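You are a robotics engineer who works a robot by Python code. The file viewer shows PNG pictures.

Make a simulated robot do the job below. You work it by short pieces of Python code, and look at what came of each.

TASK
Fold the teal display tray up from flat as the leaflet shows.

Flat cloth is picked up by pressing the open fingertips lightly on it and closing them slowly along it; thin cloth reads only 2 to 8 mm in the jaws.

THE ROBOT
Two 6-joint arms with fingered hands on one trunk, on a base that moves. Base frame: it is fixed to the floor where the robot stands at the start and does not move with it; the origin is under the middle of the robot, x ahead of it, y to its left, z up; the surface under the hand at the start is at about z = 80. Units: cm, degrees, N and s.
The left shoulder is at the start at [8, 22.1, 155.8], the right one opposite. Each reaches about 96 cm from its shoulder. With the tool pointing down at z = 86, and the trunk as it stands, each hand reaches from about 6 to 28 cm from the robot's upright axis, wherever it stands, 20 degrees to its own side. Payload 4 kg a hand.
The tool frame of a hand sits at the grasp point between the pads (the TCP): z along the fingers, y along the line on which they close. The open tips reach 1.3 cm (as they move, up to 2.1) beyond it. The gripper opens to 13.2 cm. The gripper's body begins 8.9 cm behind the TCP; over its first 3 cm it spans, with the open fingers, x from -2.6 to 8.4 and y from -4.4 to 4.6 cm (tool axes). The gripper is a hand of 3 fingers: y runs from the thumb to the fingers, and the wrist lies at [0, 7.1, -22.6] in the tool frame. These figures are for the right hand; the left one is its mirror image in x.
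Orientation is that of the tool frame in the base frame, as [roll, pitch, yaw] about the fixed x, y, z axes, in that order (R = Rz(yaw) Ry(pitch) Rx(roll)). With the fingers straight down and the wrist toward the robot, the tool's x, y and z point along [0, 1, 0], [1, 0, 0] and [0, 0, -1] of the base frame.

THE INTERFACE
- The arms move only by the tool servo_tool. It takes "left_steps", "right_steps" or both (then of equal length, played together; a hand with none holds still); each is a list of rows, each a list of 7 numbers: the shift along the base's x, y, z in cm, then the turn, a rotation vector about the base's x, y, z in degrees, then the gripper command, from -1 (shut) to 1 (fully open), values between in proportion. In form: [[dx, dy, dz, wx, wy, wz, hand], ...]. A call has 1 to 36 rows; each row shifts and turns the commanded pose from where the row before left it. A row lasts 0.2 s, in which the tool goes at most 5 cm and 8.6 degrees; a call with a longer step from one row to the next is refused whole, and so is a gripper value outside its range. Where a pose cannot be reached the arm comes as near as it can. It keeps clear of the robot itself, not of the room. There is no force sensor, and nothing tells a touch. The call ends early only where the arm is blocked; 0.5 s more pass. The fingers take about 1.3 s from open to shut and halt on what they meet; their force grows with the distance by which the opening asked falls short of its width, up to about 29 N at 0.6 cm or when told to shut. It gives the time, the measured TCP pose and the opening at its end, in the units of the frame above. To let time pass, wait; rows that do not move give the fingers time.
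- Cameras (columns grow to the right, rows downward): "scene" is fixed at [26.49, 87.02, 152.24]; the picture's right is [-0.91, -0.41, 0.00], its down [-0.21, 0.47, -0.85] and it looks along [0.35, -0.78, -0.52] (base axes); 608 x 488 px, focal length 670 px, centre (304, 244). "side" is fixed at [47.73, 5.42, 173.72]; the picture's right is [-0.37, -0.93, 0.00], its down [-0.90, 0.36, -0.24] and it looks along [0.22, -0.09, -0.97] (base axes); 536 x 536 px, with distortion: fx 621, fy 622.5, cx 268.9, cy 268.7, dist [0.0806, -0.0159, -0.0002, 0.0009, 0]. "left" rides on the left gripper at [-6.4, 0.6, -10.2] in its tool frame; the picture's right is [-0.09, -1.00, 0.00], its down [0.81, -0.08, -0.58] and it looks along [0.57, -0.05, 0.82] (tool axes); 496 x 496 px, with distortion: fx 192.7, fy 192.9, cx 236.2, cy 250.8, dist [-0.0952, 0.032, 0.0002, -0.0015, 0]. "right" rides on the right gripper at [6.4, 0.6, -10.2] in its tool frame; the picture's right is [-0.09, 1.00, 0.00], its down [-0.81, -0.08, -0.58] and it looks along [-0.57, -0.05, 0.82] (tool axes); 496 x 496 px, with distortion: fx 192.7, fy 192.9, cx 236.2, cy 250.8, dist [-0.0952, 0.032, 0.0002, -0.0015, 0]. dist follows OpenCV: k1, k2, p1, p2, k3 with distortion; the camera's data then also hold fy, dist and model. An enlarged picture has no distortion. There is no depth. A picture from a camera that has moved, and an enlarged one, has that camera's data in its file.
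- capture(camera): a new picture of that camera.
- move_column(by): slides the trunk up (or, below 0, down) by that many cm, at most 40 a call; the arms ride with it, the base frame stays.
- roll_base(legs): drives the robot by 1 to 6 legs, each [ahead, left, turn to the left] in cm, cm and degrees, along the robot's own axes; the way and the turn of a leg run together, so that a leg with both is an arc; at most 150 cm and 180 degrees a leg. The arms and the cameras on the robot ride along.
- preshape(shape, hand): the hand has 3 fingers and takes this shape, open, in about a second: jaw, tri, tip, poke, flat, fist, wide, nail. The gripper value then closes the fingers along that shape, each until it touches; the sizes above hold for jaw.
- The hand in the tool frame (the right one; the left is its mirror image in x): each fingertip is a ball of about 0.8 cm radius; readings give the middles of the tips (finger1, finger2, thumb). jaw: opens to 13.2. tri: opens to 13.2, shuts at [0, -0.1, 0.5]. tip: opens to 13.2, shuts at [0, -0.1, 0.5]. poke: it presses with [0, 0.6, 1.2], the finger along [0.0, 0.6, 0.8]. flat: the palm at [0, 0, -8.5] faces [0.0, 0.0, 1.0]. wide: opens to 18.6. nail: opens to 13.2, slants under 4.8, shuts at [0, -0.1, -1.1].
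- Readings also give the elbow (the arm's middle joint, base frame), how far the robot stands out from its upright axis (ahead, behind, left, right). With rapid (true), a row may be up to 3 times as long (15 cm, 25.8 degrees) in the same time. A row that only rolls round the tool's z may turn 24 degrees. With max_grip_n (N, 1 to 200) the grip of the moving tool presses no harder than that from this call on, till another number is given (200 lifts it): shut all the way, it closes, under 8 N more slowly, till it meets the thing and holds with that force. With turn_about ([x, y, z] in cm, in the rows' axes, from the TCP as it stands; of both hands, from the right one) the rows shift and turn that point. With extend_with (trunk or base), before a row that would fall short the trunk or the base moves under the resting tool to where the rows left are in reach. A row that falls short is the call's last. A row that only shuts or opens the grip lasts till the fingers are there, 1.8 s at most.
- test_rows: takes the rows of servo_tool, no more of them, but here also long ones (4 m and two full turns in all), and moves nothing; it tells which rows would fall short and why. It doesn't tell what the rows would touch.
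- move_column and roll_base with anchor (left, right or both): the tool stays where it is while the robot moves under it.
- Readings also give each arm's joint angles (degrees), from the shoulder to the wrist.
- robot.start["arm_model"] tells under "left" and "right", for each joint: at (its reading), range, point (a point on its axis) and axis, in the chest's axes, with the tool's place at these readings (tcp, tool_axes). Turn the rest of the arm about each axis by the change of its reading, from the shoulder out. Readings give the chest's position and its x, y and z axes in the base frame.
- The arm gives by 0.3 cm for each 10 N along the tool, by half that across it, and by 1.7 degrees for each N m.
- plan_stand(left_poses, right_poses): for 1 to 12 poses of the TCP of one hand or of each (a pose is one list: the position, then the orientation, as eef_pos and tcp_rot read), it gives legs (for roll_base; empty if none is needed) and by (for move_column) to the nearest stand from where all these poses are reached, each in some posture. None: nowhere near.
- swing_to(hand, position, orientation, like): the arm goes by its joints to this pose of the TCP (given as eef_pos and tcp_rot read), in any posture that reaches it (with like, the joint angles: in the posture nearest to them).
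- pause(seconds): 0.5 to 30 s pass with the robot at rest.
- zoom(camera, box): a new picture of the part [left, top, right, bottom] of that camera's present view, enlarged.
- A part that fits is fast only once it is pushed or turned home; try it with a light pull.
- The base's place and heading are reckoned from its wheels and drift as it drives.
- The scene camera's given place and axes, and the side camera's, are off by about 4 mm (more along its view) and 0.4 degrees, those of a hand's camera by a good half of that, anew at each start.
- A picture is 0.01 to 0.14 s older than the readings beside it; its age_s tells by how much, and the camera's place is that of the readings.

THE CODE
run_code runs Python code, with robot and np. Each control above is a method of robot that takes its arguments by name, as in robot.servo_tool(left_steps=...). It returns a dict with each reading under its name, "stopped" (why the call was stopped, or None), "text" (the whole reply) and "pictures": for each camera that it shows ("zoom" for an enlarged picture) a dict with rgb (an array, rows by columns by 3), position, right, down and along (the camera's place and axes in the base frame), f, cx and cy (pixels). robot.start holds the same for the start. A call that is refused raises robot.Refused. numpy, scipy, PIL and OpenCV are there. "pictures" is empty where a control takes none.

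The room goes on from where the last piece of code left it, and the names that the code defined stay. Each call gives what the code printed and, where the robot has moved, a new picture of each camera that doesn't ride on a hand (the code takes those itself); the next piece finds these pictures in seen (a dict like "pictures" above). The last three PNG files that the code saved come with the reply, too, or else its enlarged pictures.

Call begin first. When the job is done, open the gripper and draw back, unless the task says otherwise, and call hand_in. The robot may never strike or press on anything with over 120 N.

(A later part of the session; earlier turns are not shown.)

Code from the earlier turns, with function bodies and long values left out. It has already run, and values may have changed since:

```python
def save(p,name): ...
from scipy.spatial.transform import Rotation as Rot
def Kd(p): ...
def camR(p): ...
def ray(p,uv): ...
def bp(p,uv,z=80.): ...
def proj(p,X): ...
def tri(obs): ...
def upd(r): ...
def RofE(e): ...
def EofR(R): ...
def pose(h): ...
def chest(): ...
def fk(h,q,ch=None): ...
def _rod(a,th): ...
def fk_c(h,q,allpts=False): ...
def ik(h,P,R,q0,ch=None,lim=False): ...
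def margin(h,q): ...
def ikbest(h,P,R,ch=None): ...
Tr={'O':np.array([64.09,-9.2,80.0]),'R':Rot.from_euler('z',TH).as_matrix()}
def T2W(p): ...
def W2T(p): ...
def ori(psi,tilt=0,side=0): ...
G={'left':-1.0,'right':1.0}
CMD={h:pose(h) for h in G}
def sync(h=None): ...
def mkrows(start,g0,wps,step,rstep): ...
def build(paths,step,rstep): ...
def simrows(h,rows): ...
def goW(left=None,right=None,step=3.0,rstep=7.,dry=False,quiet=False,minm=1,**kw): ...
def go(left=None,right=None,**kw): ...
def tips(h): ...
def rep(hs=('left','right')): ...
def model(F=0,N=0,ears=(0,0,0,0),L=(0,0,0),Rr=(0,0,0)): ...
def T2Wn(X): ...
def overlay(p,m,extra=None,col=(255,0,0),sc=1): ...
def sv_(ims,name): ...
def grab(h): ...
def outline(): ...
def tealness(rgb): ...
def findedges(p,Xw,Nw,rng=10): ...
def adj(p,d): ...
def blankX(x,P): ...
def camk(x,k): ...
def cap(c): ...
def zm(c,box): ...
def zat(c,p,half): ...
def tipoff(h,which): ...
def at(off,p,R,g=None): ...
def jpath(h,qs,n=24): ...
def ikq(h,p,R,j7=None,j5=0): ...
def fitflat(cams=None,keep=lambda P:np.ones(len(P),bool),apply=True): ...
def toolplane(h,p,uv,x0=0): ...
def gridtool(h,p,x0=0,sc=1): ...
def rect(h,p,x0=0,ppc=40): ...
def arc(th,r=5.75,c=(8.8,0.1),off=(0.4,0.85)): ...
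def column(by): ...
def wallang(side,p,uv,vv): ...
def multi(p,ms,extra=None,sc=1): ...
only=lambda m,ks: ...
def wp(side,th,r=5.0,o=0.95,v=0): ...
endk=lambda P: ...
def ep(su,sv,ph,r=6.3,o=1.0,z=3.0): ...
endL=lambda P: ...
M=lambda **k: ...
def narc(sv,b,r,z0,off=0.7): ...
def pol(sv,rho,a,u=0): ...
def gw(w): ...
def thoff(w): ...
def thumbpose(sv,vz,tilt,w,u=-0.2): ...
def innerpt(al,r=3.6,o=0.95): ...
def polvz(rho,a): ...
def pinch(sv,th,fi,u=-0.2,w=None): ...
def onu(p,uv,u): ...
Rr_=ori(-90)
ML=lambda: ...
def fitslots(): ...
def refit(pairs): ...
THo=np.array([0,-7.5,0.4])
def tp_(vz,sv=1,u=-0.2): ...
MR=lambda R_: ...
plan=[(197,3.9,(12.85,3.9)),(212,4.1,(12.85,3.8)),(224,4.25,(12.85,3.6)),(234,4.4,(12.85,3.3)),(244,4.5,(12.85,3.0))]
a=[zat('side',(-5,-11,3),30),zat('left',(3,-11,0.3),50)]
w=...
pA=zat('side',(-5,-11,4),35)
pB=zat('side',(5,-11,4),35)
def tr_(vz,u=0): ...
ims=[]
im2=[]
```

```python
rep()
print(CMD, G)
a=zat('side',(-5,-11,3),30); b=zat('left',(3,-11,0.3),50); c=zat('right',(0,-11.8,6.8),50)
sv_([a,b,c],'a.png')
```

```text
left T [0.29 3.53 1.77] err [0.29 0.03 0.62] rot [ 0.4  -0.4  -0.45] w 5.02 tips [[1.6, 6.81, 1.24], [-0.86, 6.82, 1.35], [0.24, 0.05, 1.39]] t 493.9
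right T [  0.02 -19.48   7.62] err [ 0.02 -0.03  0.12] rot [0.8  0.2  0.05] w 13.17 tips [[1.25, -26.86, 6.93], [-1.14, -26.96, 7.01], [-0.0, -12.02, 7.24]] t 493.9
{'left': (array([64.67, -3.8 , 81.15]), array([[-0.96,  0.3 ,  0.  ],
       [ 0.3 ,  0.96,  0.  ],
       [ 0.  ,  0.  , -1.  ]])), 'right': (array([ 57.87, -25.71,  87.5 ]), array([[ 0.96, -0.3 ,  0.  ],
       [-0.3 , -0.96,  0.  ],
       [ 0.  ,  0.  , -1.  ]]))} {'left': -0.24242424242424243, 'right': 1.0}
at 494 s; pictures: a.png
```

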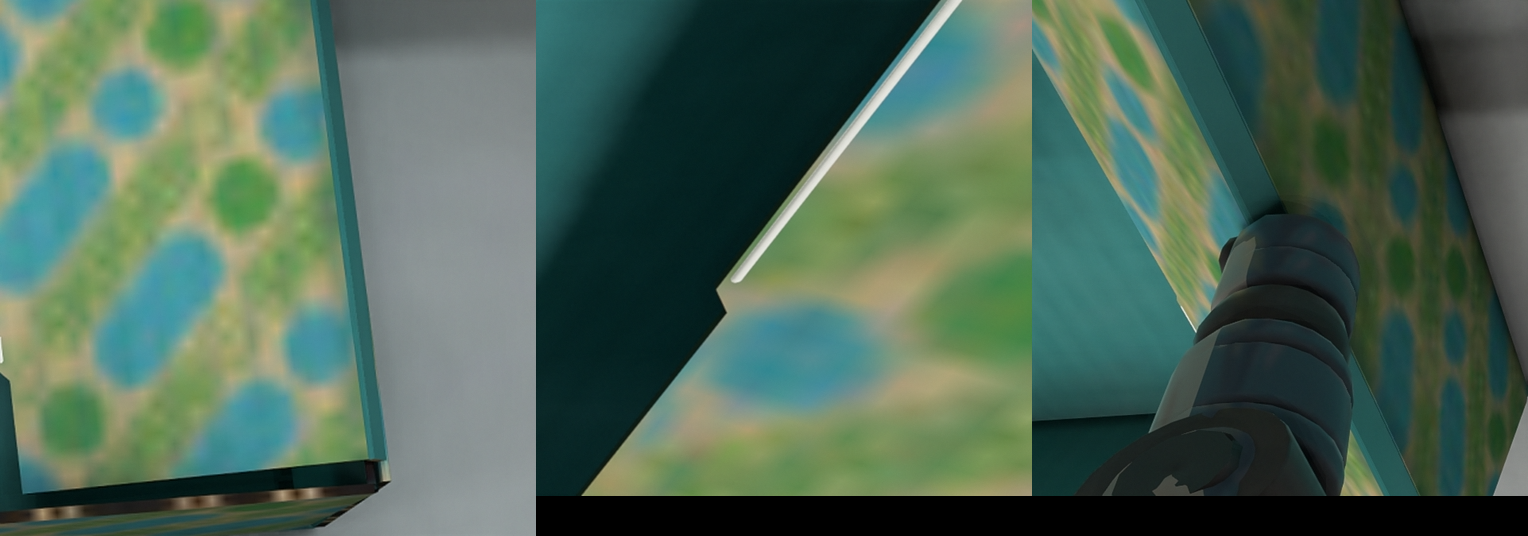

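```python
a=cap('scene'); b=cap('side'); c=cap('left'); d=cap('right')
sv_([a,b],'a.png'); sv_([c,d],'b.png')
print(Tr)
```

```text
{'O': array([63.63, -7.14, 80.  ]), 'R': array([[ 0.96,  0.3 ,  0.  ],
       [-0.3 ,  0.96,  0.  ],
       [ 0.  ,  0.  ,  1.  ]])}
at 494 s; pictures: a.png, b.png
```

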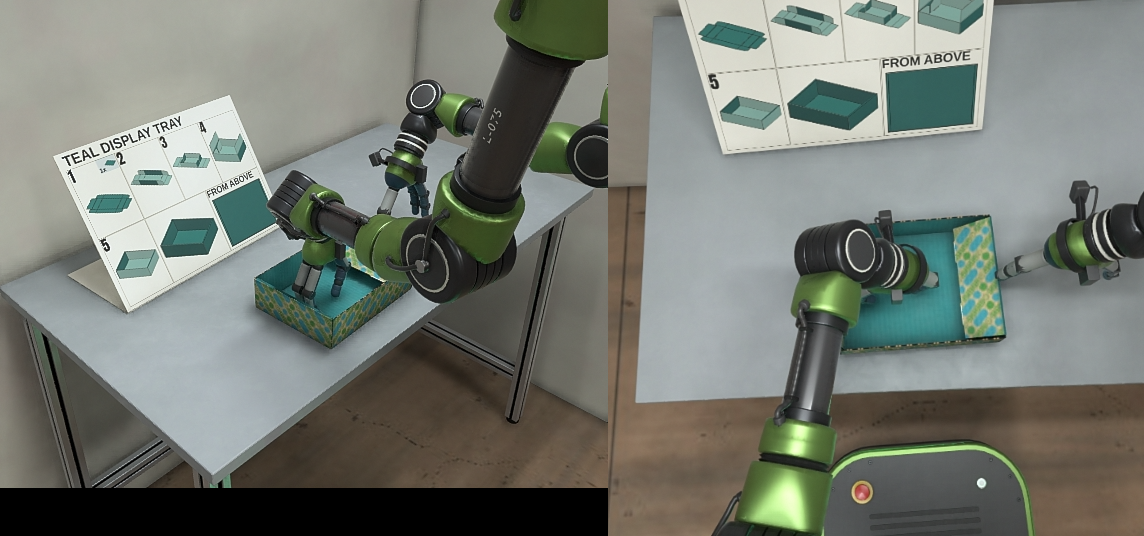

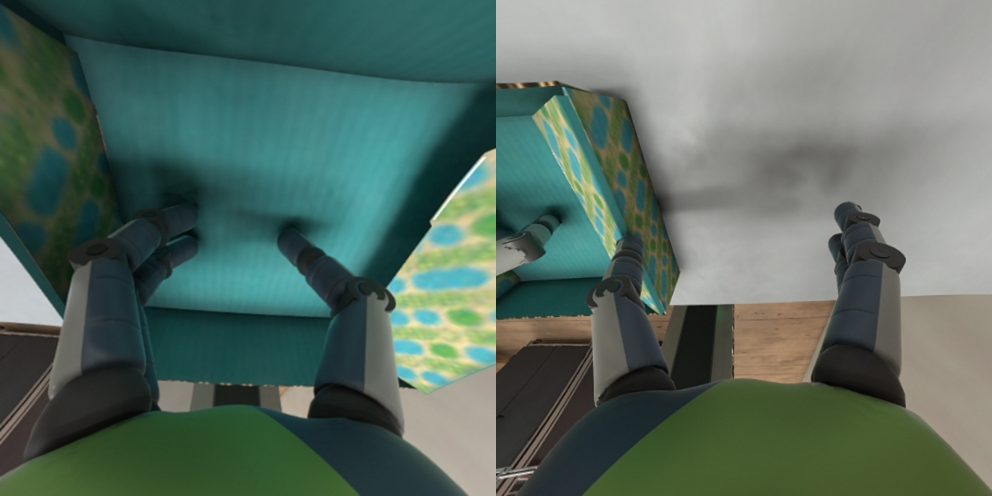

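```python
def look():
    a=zat('side',(-5,-11,3),30); b=zat('left',(3,-11,0.3),70); c=zat('right',(0,-11.8,6.8),50)
    sv_([a,b,c],'a.png'); return a,b,c
go(right=[(tr_((11.8,6.85)),Rr_,None)],step=0.15)
go(right=[(tr_((11.7,6.6)),Rr_,None)],step=0.15)
a,b,c=look()
```

```text
Traceback (most recent call last):
  File "code94", line 4, in <module>
    go(right=[(tr_((11.8,6.85)),Rr_,None)],step=0.15)
    ~~^^^^^^^^^^^^^^^^^^^^^^^^^^^^^^^^^^^^^^^^^^^^^^^
  File "code8", line 58, in go
    return goW(cv(left),cv(right),**kw)
                        ~~^^^^^^^
  File "code8", line 57, in <lambda>
    cv=lambda ws: None if ws is None else [(None if w[0] is None else T2W(w[0]),None if w[1] is None else Tr['R']@w[1],w[2] if len(w)>2 else None) for w in ws]
                                                                      ~~~^^^^^^
  File "code7", line 41, in T2W
    def T2W(p): return Tr['O']+Tr['R']@np.array(p,float)
                                       ~~~~~~~~^^^^^^^^^
ValueError: setting an array element with a sequence. The requested array has an inhomogeneous shape after 1 dimensions. The detected shape was (3,) + inhomogeneous part.
at 494 s; pictures: none, as the robot has not moved
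```

```python
print(tr_((11.8,6.85)))
go(right=[tr_((11.8,6.85))],step=0.15)
go(right=[tr_((11.7,6.6))],step=0.15)
a,b,c=look()
```

```text
(array([  0.  , -19.3 ,   7.25]), array([[ 1.,  0.,  0.],
       [ 0., -1.,  0.],
       [ 0.,  0., -1.]]), None)
right T [  0.14 -19.5    7.48] err [ 0.14 -0.2   0.23] rot [ 1.3   0.2  -0.05] w 13.17 tips [[1.36, -26.88, 6.72], [-1.03, -26.97, 6.8], [0.13, -12.03, 7.17]] t 494.8
right T [  0.05 -19.36   7.39] err [ 0.05 -0.16  0.39] rot [1.6  0.1  0.05] w 13.08 tips [[1.29, -26.73, 6.6], [-1.1, -26.82, 6.67], [0.01, -11.89, 7.19]] t 495.8
at 496 s; pictures: scene, side, a.png
```

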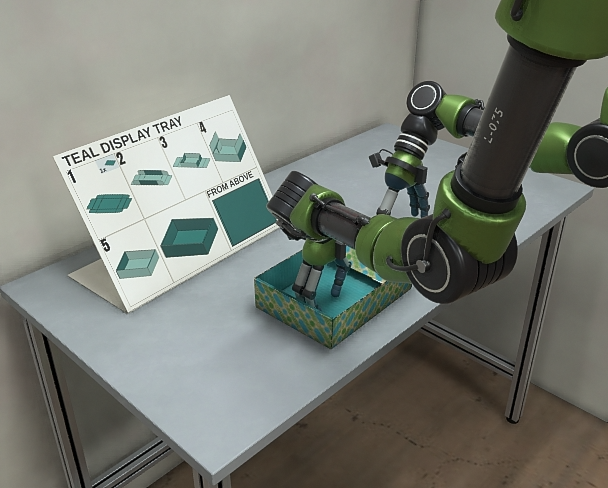

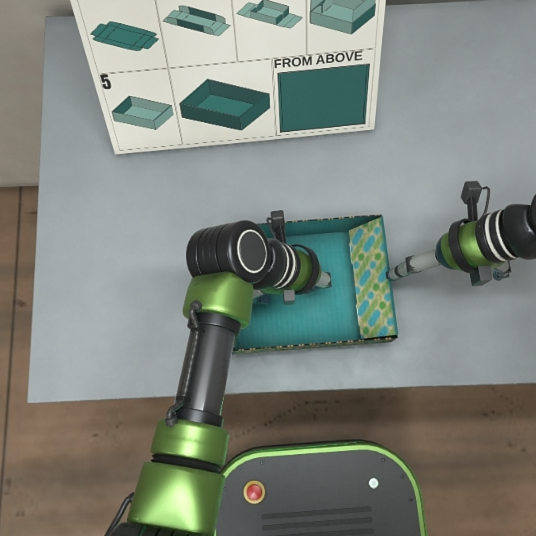

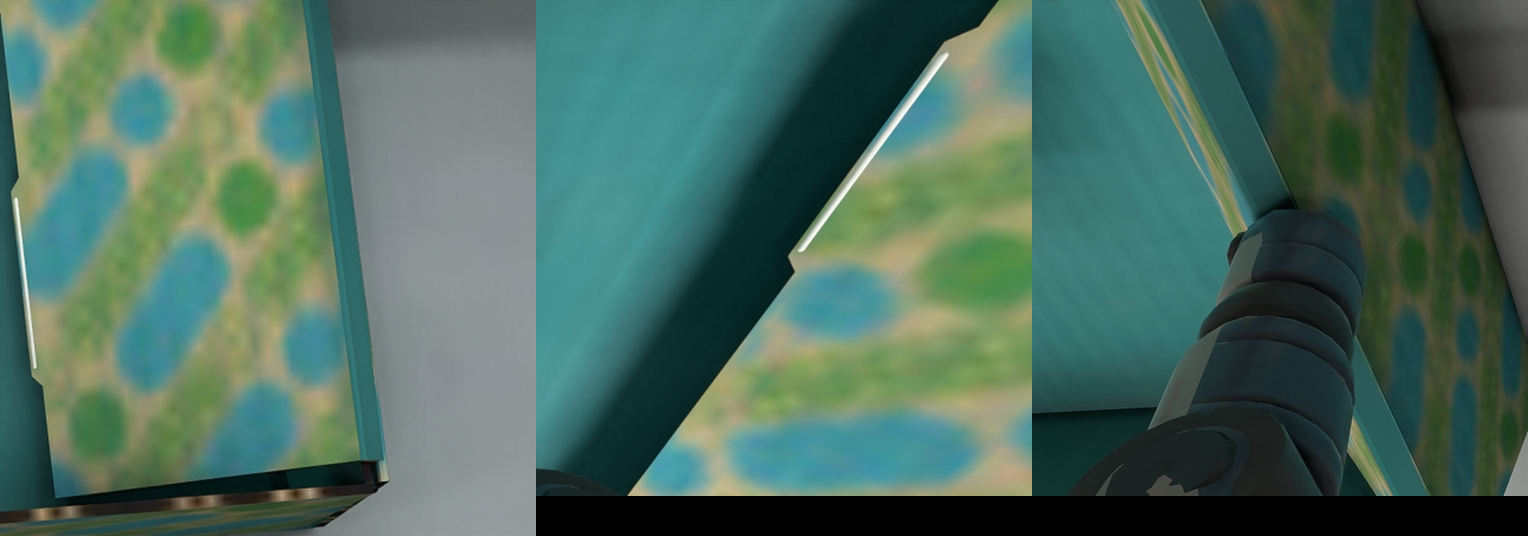

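```python
go(right=[tr_((11.6,6.35))],step=0.15)
go(right=[tr_((11.55,6.15))],step=0.15)
a,b,c=look()
```

```text
right T [  0.16 -19.39   7.22] err [ 0.16 -0.29  0.47] rot [1.9  0.   0.15] w 13.15 tips [[1.41, -26.75, 6.39], [-0.98, -26.85, 6.46], [0.16, -11.91, 6.99]] t 496.8
right T [  0.17 -19.41   7.02] err [ 0.17 -0.36  0.47] rot [2.   0.   0.15] w 13.11 tips [[1.42, -26.78, 6.18], [-0.97, -26.88, 6.25], [0.16, -11.91, 6.9]] t 497.8
at 498 s; pictures: scene, side, a.png
```

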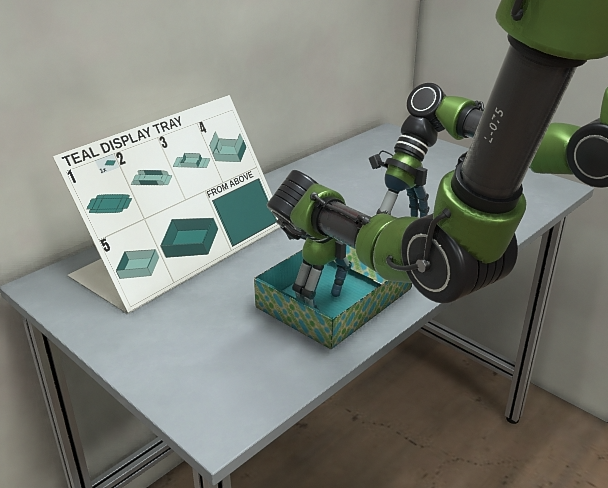

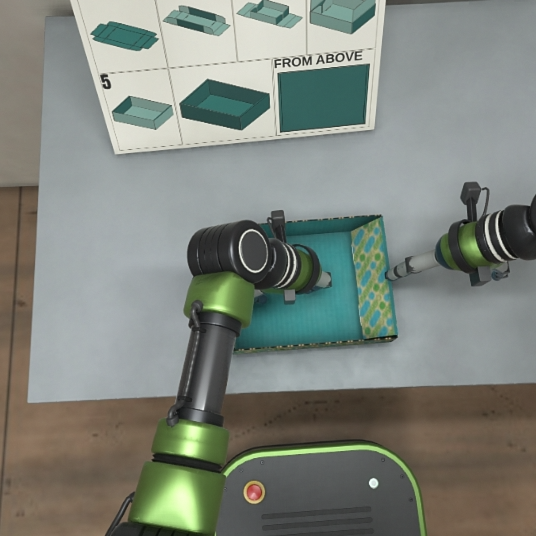

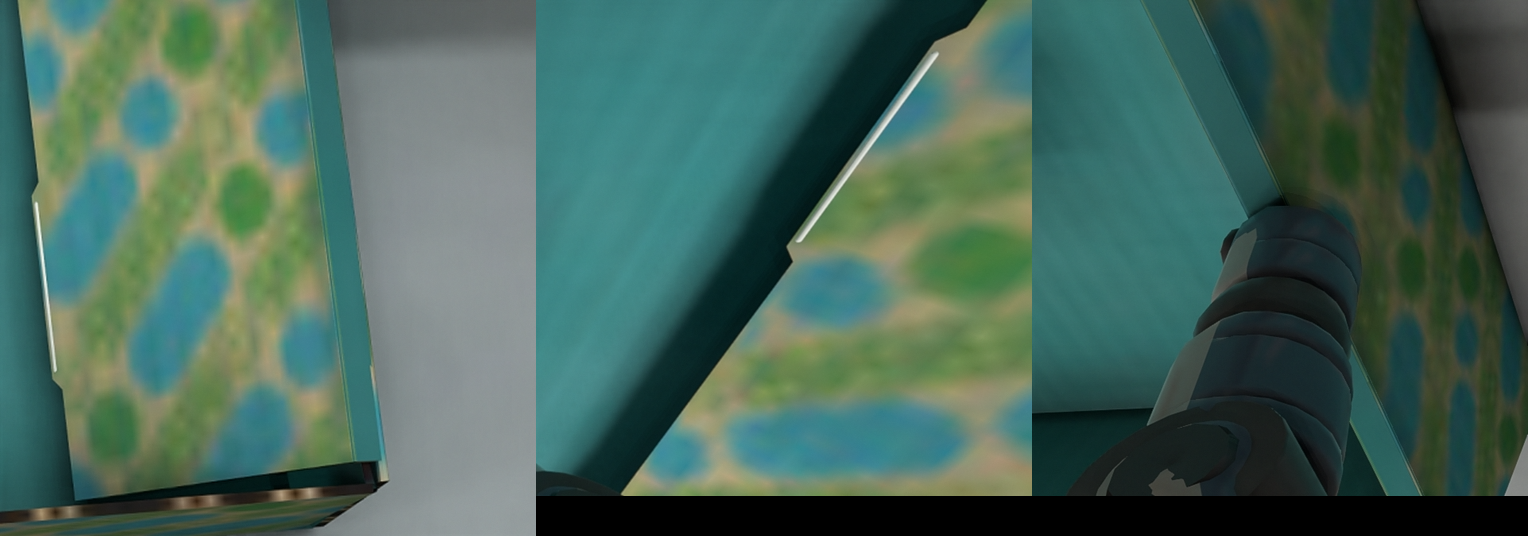

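```python
def ov(angs,pics):
    m=MR(angs); m={k:v for k,v in m.items() if k.startswith('R') or k.startswith('slot') or k=='base'}
    return [overlay(p,m) for p in pics]
d=zat('right',(-8.6,-11.7,6.3),25)
sv_(ov((90,80,60),[a,b,c]),'a.png')
e=zat('side',(-8.6,-11.7,6.3),19)
sv_([d,e],'b.png')
```

```text
at 498 s; pictures: a.png, b.png
```

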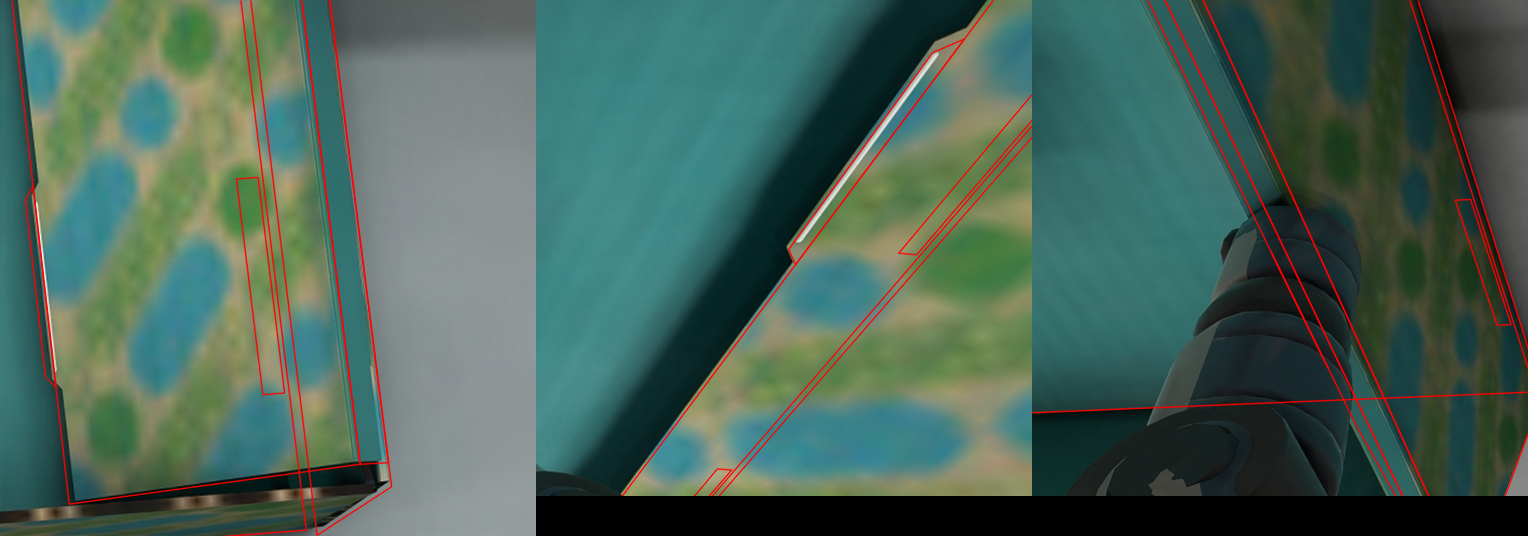

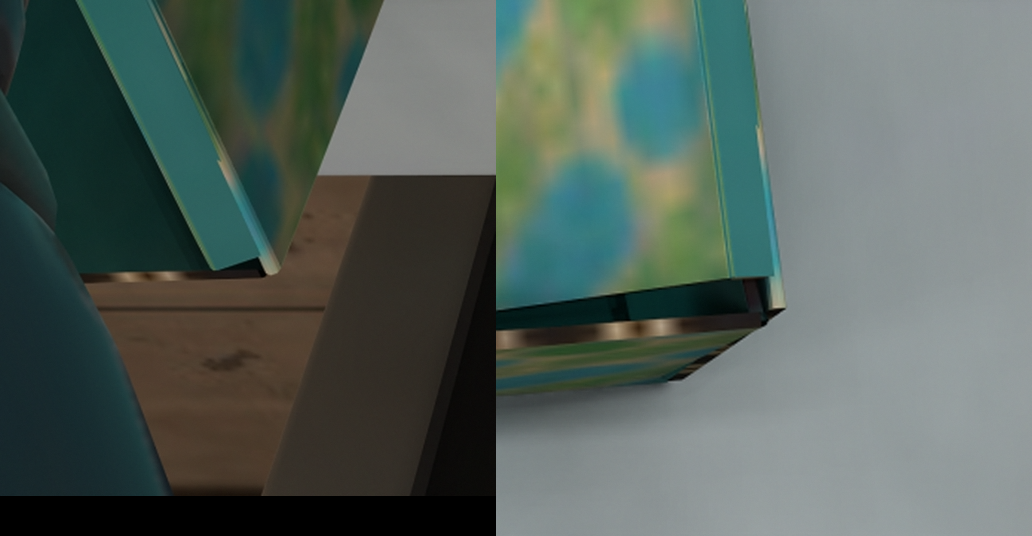

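```python
def tl_(vz,u=-0.2): return at(THo,[u,-vz[0],vz[1]],ori(90))
print(THo, tl_((5.5,2.8)))
go(right=[tr_((11.65,6.5))],step=0.15)
go(left=[([0,3.5,2.4],None,None)],step=0.4)
p=tl_((5.3,2.9))
go(left=[([-0.2,2.2,3.3],None,None)],step=0.6)
go(left=[(p[0],p[1],1.0)],step=0.2)
robot.pause(seconds=0.8); rep()
a,b,c=look()
```

```text
[ 0.  -7.5  0.4] (array([-0.2,  2. ,  3.2]), array([[-1.,  0.,  0.],
       [ 0.,  1.,  0.],
       [ 0.,  0., -1.]]), None)
right T [  0.11 -19.21   7.15] err [ 0.11 -0.06  0.25] rot [ 1.1   0.2  -0.05] w 13.08 tips [[1.33, -26.59, 6.42], [-1.06, -26.68, 6.5], [0.14, -11.52, 7.02]] t 499.1
left T [0.1  3.41 2.21] err [ 0.1  -0.09 -0.19] rot [ 0.1  -0.2  -0.25] w 5.0 tips [[1.31, 6.77, 1.74], [-1.09, 6.69, 1.74], [0.12, -0.06, 1.87]] t 500.5
left T [-0.1   2.21  3.13] err [ 0.1   0.01 -0.17] rot [ 0.2  -0.2  -0.25] w 5.0 tips [[1.11, 5.56, 2.66], [-1.29, 5.48, 2.66], [-0.09, -1.26, 2.78]] t 501.7
left T [-0.09  2.2   3.13] err [ 0.11 -0.   -0.17] rot [ 0.1  -0.2  -0.25] w 13.13 tips [[1.14, 9.64, 2.64], [-1.32, 9.64, 2.61], [-0.17, -5.32, 2.69]] t 502.9
left T [-0.09  2.2   3.13] err [ 0.11 -0.   -0.17] rot [ 0.1  -0.2  -0.25] w 13.13 tips [[1.14, 9.64, 2.64], [-1.32, 9.64, 2.61], [-0.17, -5.32, 2.69]] t 502.9
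right T [  0.17 -19.05   7.16] err [0.17 0.1  0.26] rot [ 1.5   0.2  -0.05] w 13.16 tips [[1.39, -26.42, 6.38], [-1.0, -26.51, 6.45], [0.23, -11.62, 6.96]] t 502.9
at 504 s; pictures: scene, side, a.png
```

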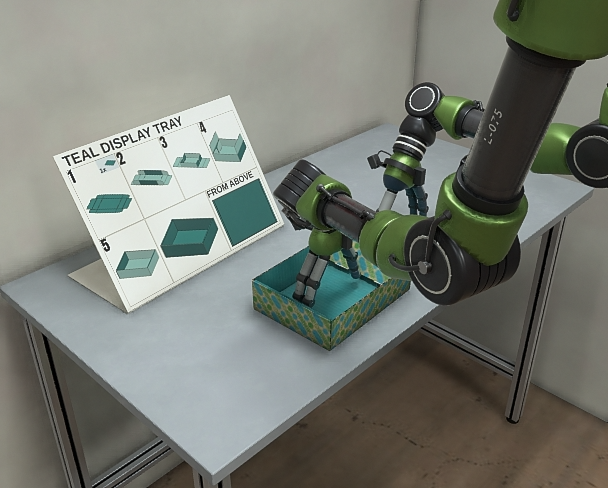

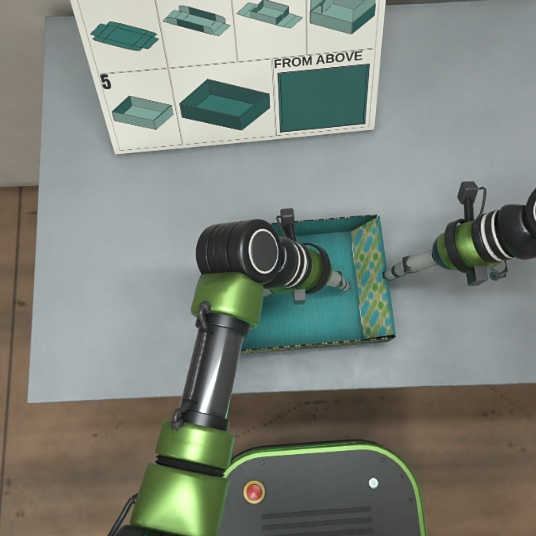

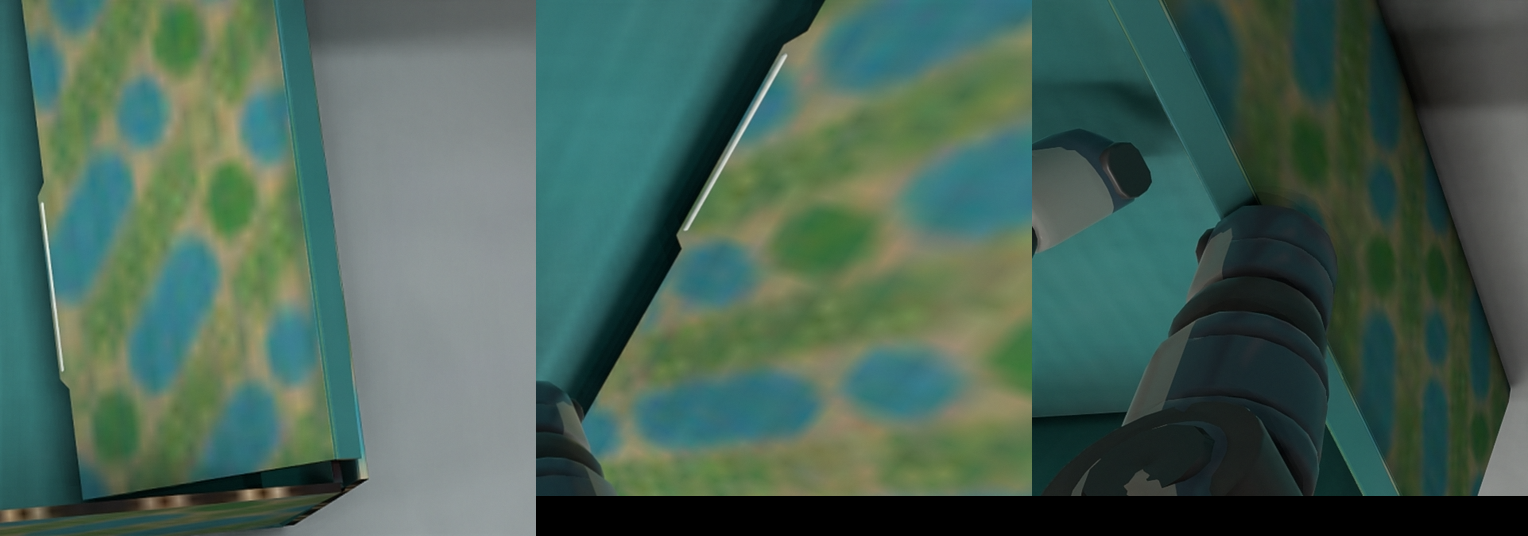

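```python
Tr['O']=T2W([0.0,0.36,0])
e=zat('side',(8.6,-11.7,6.3),19); f=zat('side',(-8.6,-11.7,6.3),19); g=zat('scene',(-8.9,11.7,3),40)
m=MR((90,88,55))
sv_([overlay(x,m) for x in (e,f,g)],'b.png')
sv_(ov((90,88,55),[a,b,c]),'a.png')
rep()
```

```text
left T [-0.09  1.84  3.13] err [ 0.11 -0.   -0.17] rot [ 0.1  -0.2  -0.25] w 13.13 tips [[1.14, 9.28, 2.64], [-1.32, 9.28, 2.61], [-0.17, -5.68, 2.69]] t 502.9
right T [  0.17 -19.41   7.16] err [0.17 0.1  0.26] rot [ 1.5   0.2  -0.05] w 13.16 tips [[1.39, -26.78, 6.38], [-1.0, -26.87, 6.45], [0.23, -11.98, 6.96]] t 502.9
at 504 s; pictures: b.png, a.png
```

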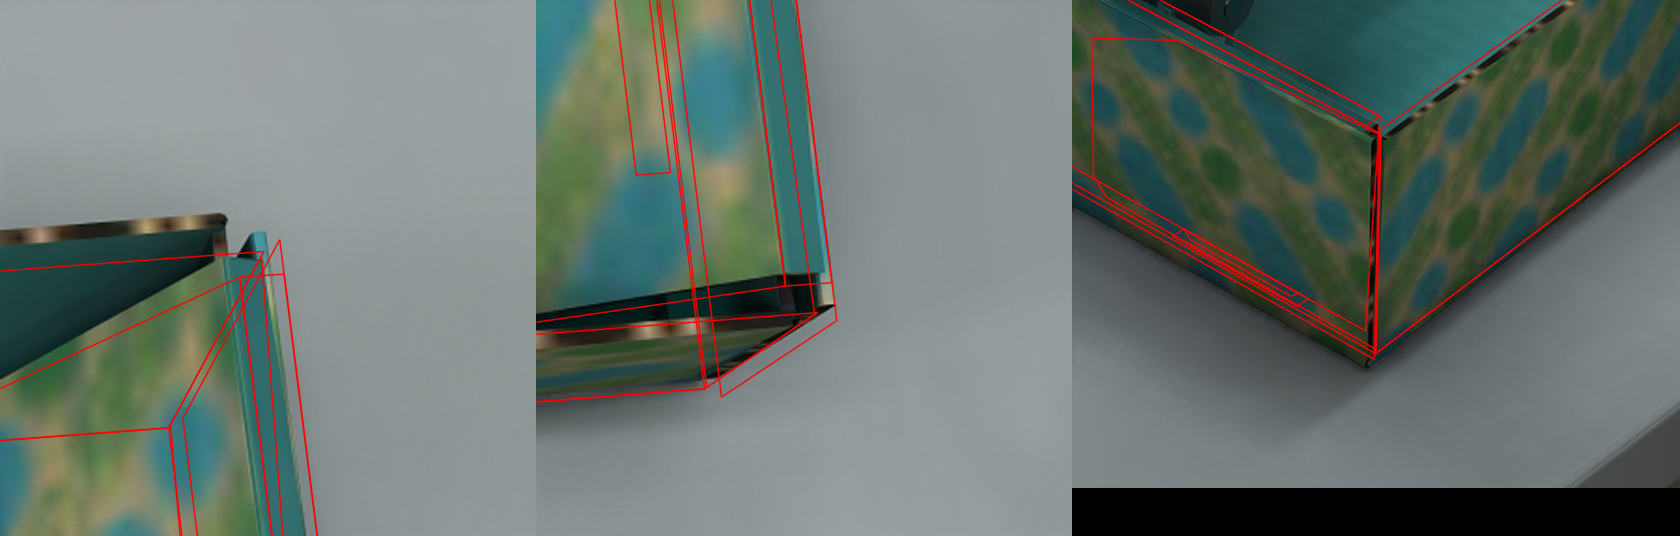

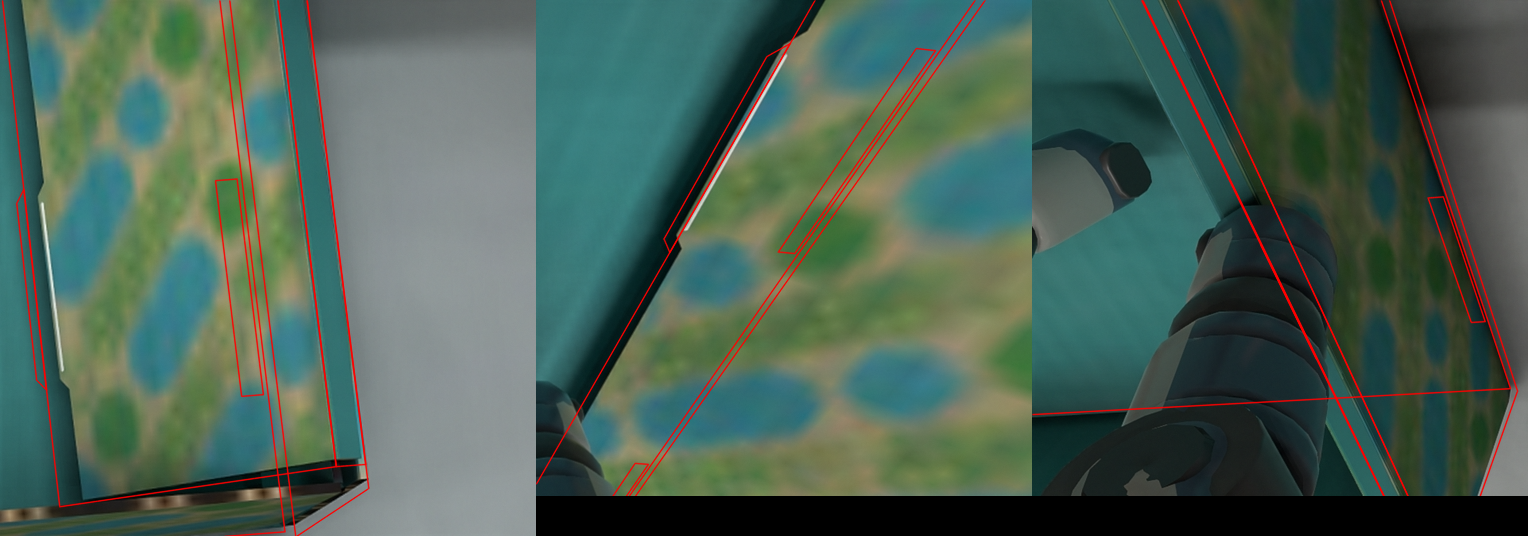

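```python
Tr['O']=T2W([0.12,0.08,0]); Tr['R']=Tr['R']@Rot.from_euler('z',0.5,degrees=True).as_matrix()
go(left=[tl_((7.3,2.7)),tl_((8.3,2.1)),tl_((9.0,1.8))],step=0.3)
rep()
a,b,c=look()
```

```text
left T [-0.07 -1.4   2.05] err [ 0.13  0.1  -0.15] rot [ 0.1  -0.2  -0.35] w 13.06 tips [[1.18, 6.04, 1.56], [-1.28, 6.04, 1.53], [-0.06, -8.93, 1.66]] t 506.7
left T [-0.07 -1.4   2.05] err [ 0.13  0.1  -0.15] rot [ 0.1  -0.2  -0.35] w 13.06 tips [[1.18, 6.04, 1.56], [-1.28, 6.04, 1.53], [-0.06, -8.93, 1.66]] t 506.7
right T [ -0.12 -19.49   7.11] err [0.17 0.1  0.21] rot [1.3  0.19 0.05] w 13.13 tips [[1.05, -26.87, 6.35], [-1.34, -26.95, 6.43], [-0.01, -12.06, 6.88]] t 506.7
at 507 s; pictures: scene, side, a.png
```

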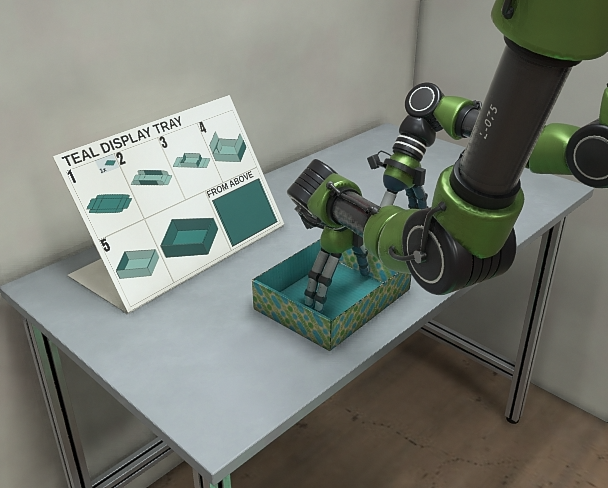

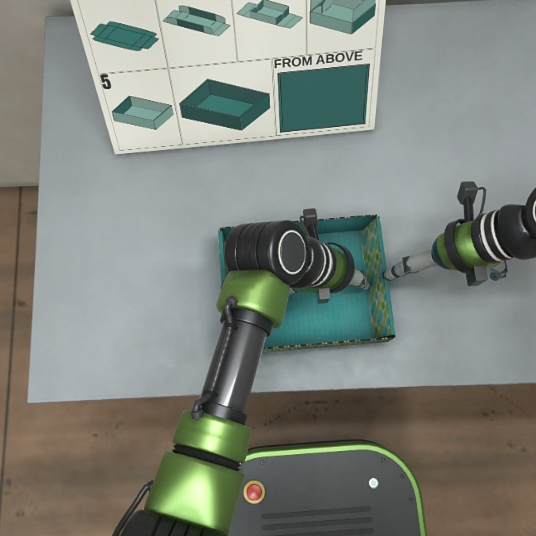

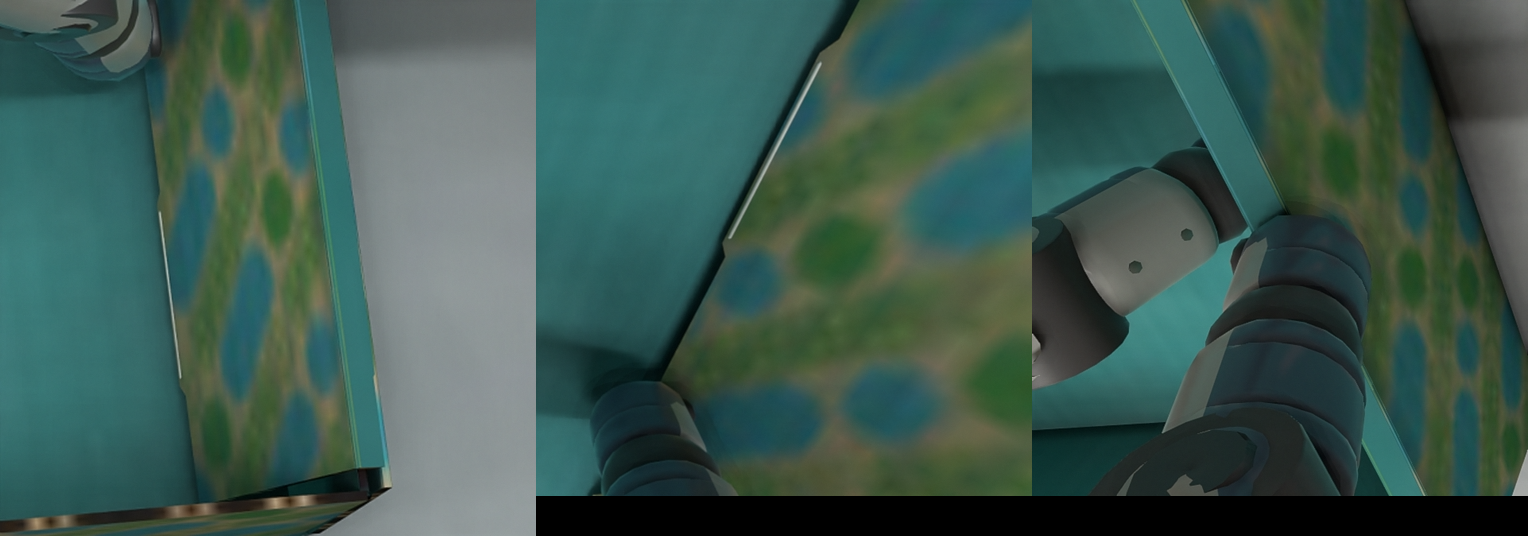

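```python
go(right=[tr_((11.85,6.95))],step=0.15)
go(left=[tl_((9.7,1.8))],step=0.2)
rep()
a,b,c=look()
```

```text
right T [  0.06 -19.29   7.27] err [ 0.06  0.06 -0.08] rot [0.9  0.6  0.05] w 13.1 tips [[1.29, -26.67, 6.56], [-1.1, -26.76, 6.65], [0.14, -12.04, 6.9]] t 508.0
left T [-0.08 -2.15  1.96] err [ 0.12  0.05 -0.24] rot [ 0.1  -0.2  -0.25] w 13.15 tips [[1.15, 5.28, 1.47], [-1.31, 5.28, 1.44], [-0.06, -9.68, 1.57]] t 509.3
left T [-0.08 -2.15  1.96] err [ 0.12  0.05 -0.24] rot [ 0.1  -0.2  -0.25] w 13.15 tips [[1.15, 5.28, 1.47], [-1.31, 5.28, 1.44], [-0.06, -9.68, 1.57]] t 509.3
right T [  0.11 -19.36   7.24] err [ 0.11 -0.01 -0.11] rot [ 0.6   0.6  -0.15] w 13.04 tips [[1.32, -26.74, 6.57], [-1.07, -26.83, 6.66], [0.14, -11.83, 6.95]] t 509.3
at 509 s; pictures: scene, side, a.png
```

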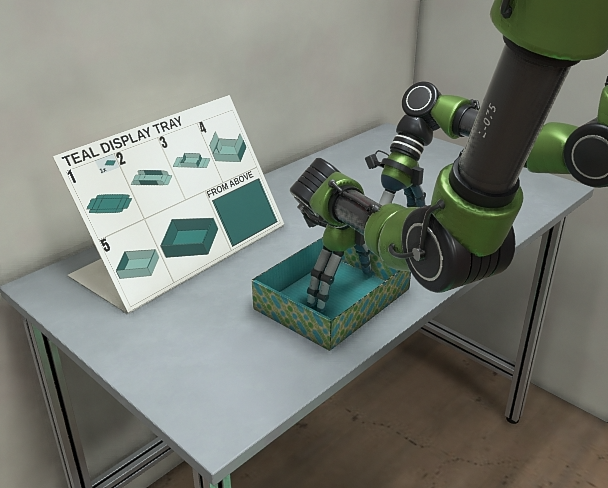

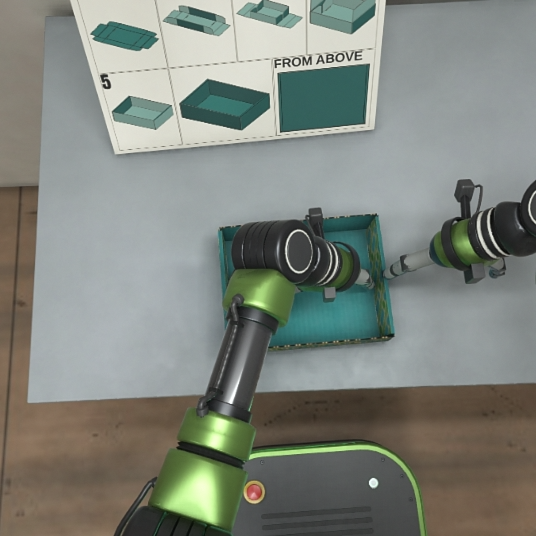

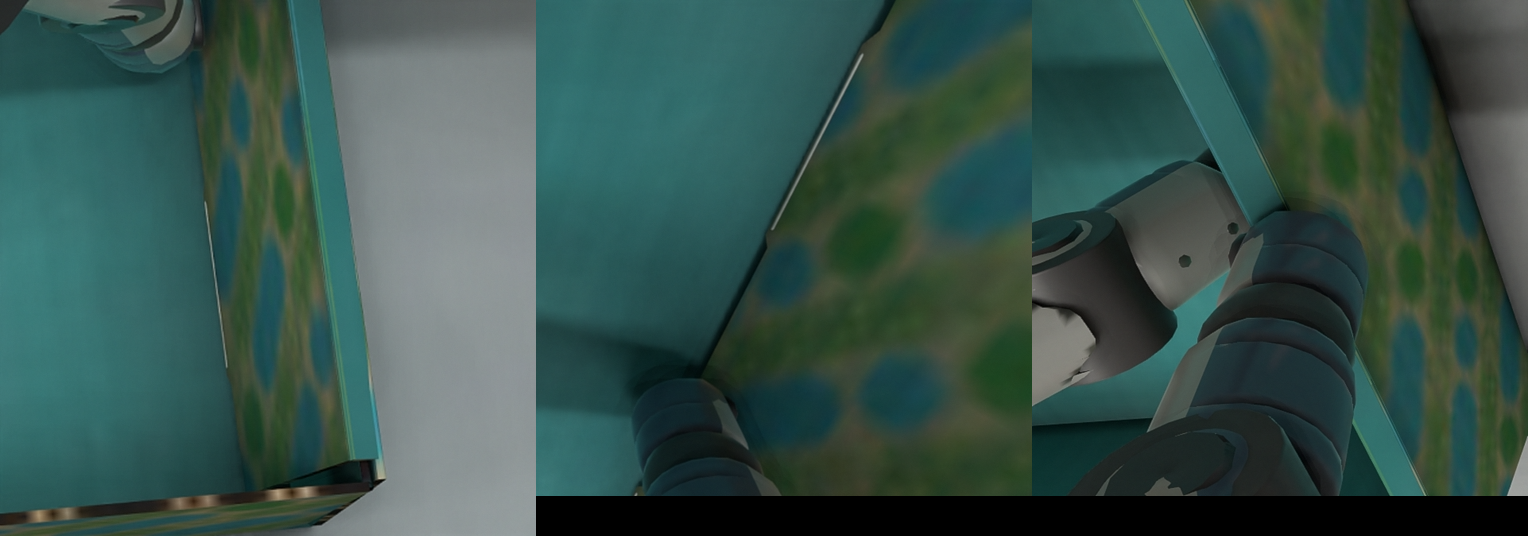

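```python
go(left=[tl_((10.15,1.9))],step=0.15)
rep()
a,b,c=look()
```

```text
left T [-0.16 -2.68  2.23] err [ 0.04 -0.03 -0.07] rot [ 0.1  -0.2  -0.25] w 13.16 tips [[1.07, 4.76, 1.74], [-1.39, 4.76, 1.71], [-0.15, -10.21, 1.84]] t 510.7
left T [-0.16 -2.68  2.23] err [ 0.04 -0.03 -0.07] rot [ 0.1  -0.2  -0.25] w 13.16 tips [[1.07, 4.76, 1.74], [-1.39, 4.76, 1.71], [-0.15, -10.21, 1.84]] t 510.7
right T [  0.13 -19.36   7.26] err [ 0.13 -0.01 -0.09] rot [ 0.4   0.2  -0.05] w 13.14 tips [[1.35, -26.75, 6.62], [-1.04, -26.84, 6.7], [0.14, -11.84, 6.94]] t 510.7
at 511 s; pictures: scene, side, a.png
```

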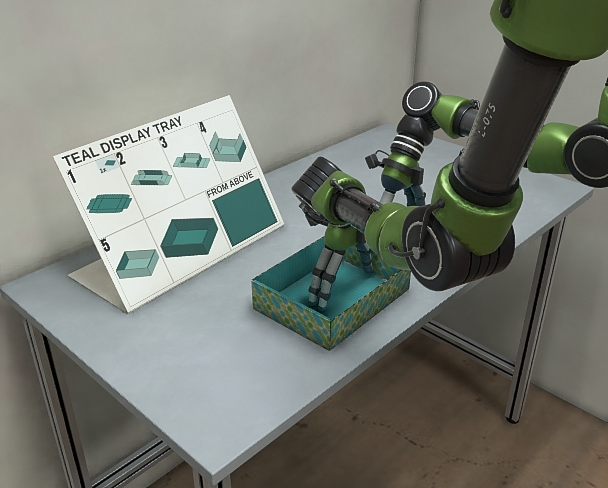

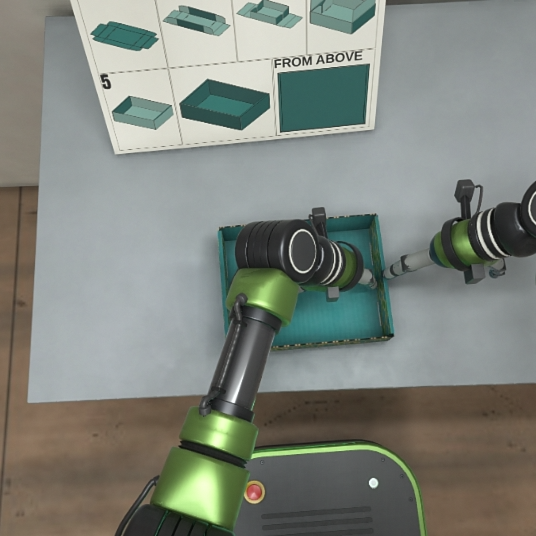

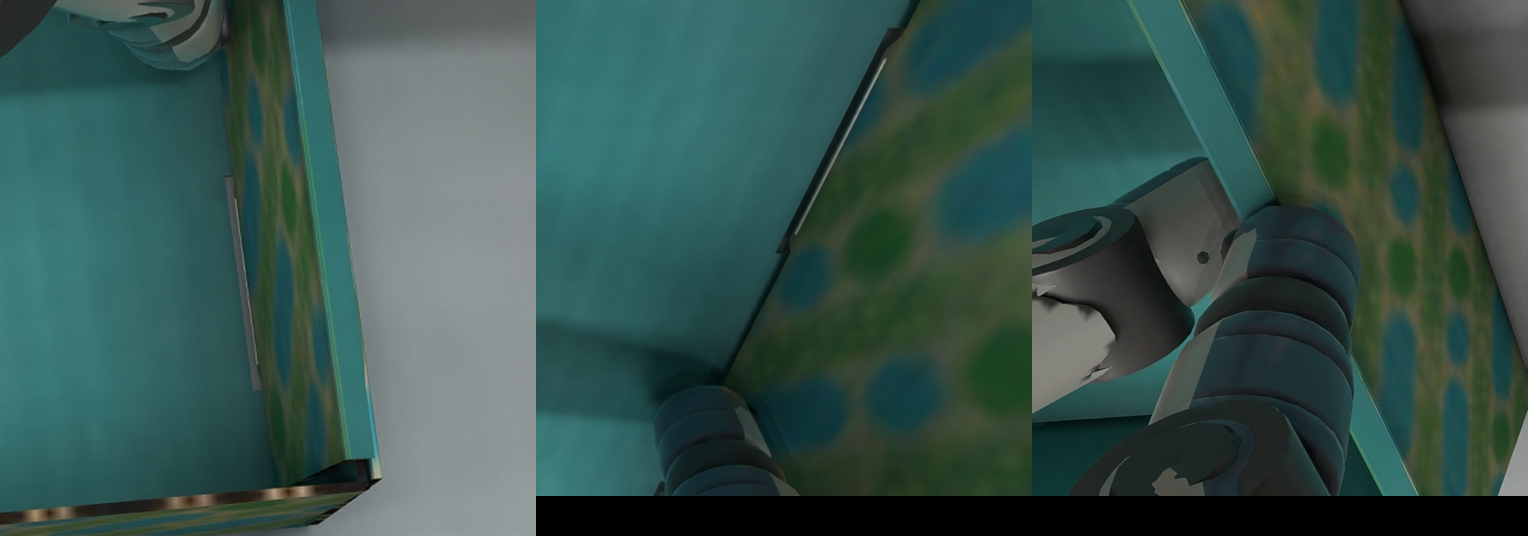

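```python
go(right=[tr_((11.75,6.6))],step=0.15)
go(right=[tr_((11.7,6.3))],step=0.15)
rep()
a,b,c=look()
e=zat('left',(4.7,-11.3,0.2),35); f=zat('side',(-4.7,-11.3,0.2),19)
sv_([e,f],'b.png')
```

```text
right T [  0.05 -19.28   7.15] err [ 0.05 -0.03  0.15] rot [ 0.9   0.1  -0.05] w 13.14 tips [[1.27, -26.66, 6.45], [-1.12, -26.75, 6.52], [0.07, -11.76, 6.89]] t 511.5
right T [  0.2  -19.36   7.  ] err [ 0.2  -0.16  0.3 ] rot [1.8  0.   0.25] w 13.15 tips [[1.46, -26.72, 6.18], [-0.93, -26.83, 6.25], [0.08, -11.87, 6.7]] t 512.7
left T [-0.17 -2.68  2.24] err [ 0.03 -0.03 -0.06] rot [ 0.3  -0.3  -0.15] w 13.16 tips [[1.05, 4.76, 1.78], [-1.41, 4.76, 1.74], [-0.21, -10.13, 1.67]] t 512.7
right T [  0.2  -19.36   7.  ] err [ 0.2  -0.16  0.3 ] rot [1.8  0.   0.25] w 13.15 tips [[1.46, -26.72, 6.18], [-0.93, -26.83, 6.25], [0.08, -11.87, 6.7]] t 512.7
at 513 s; pictures: scene, side, a.png, b.png
```

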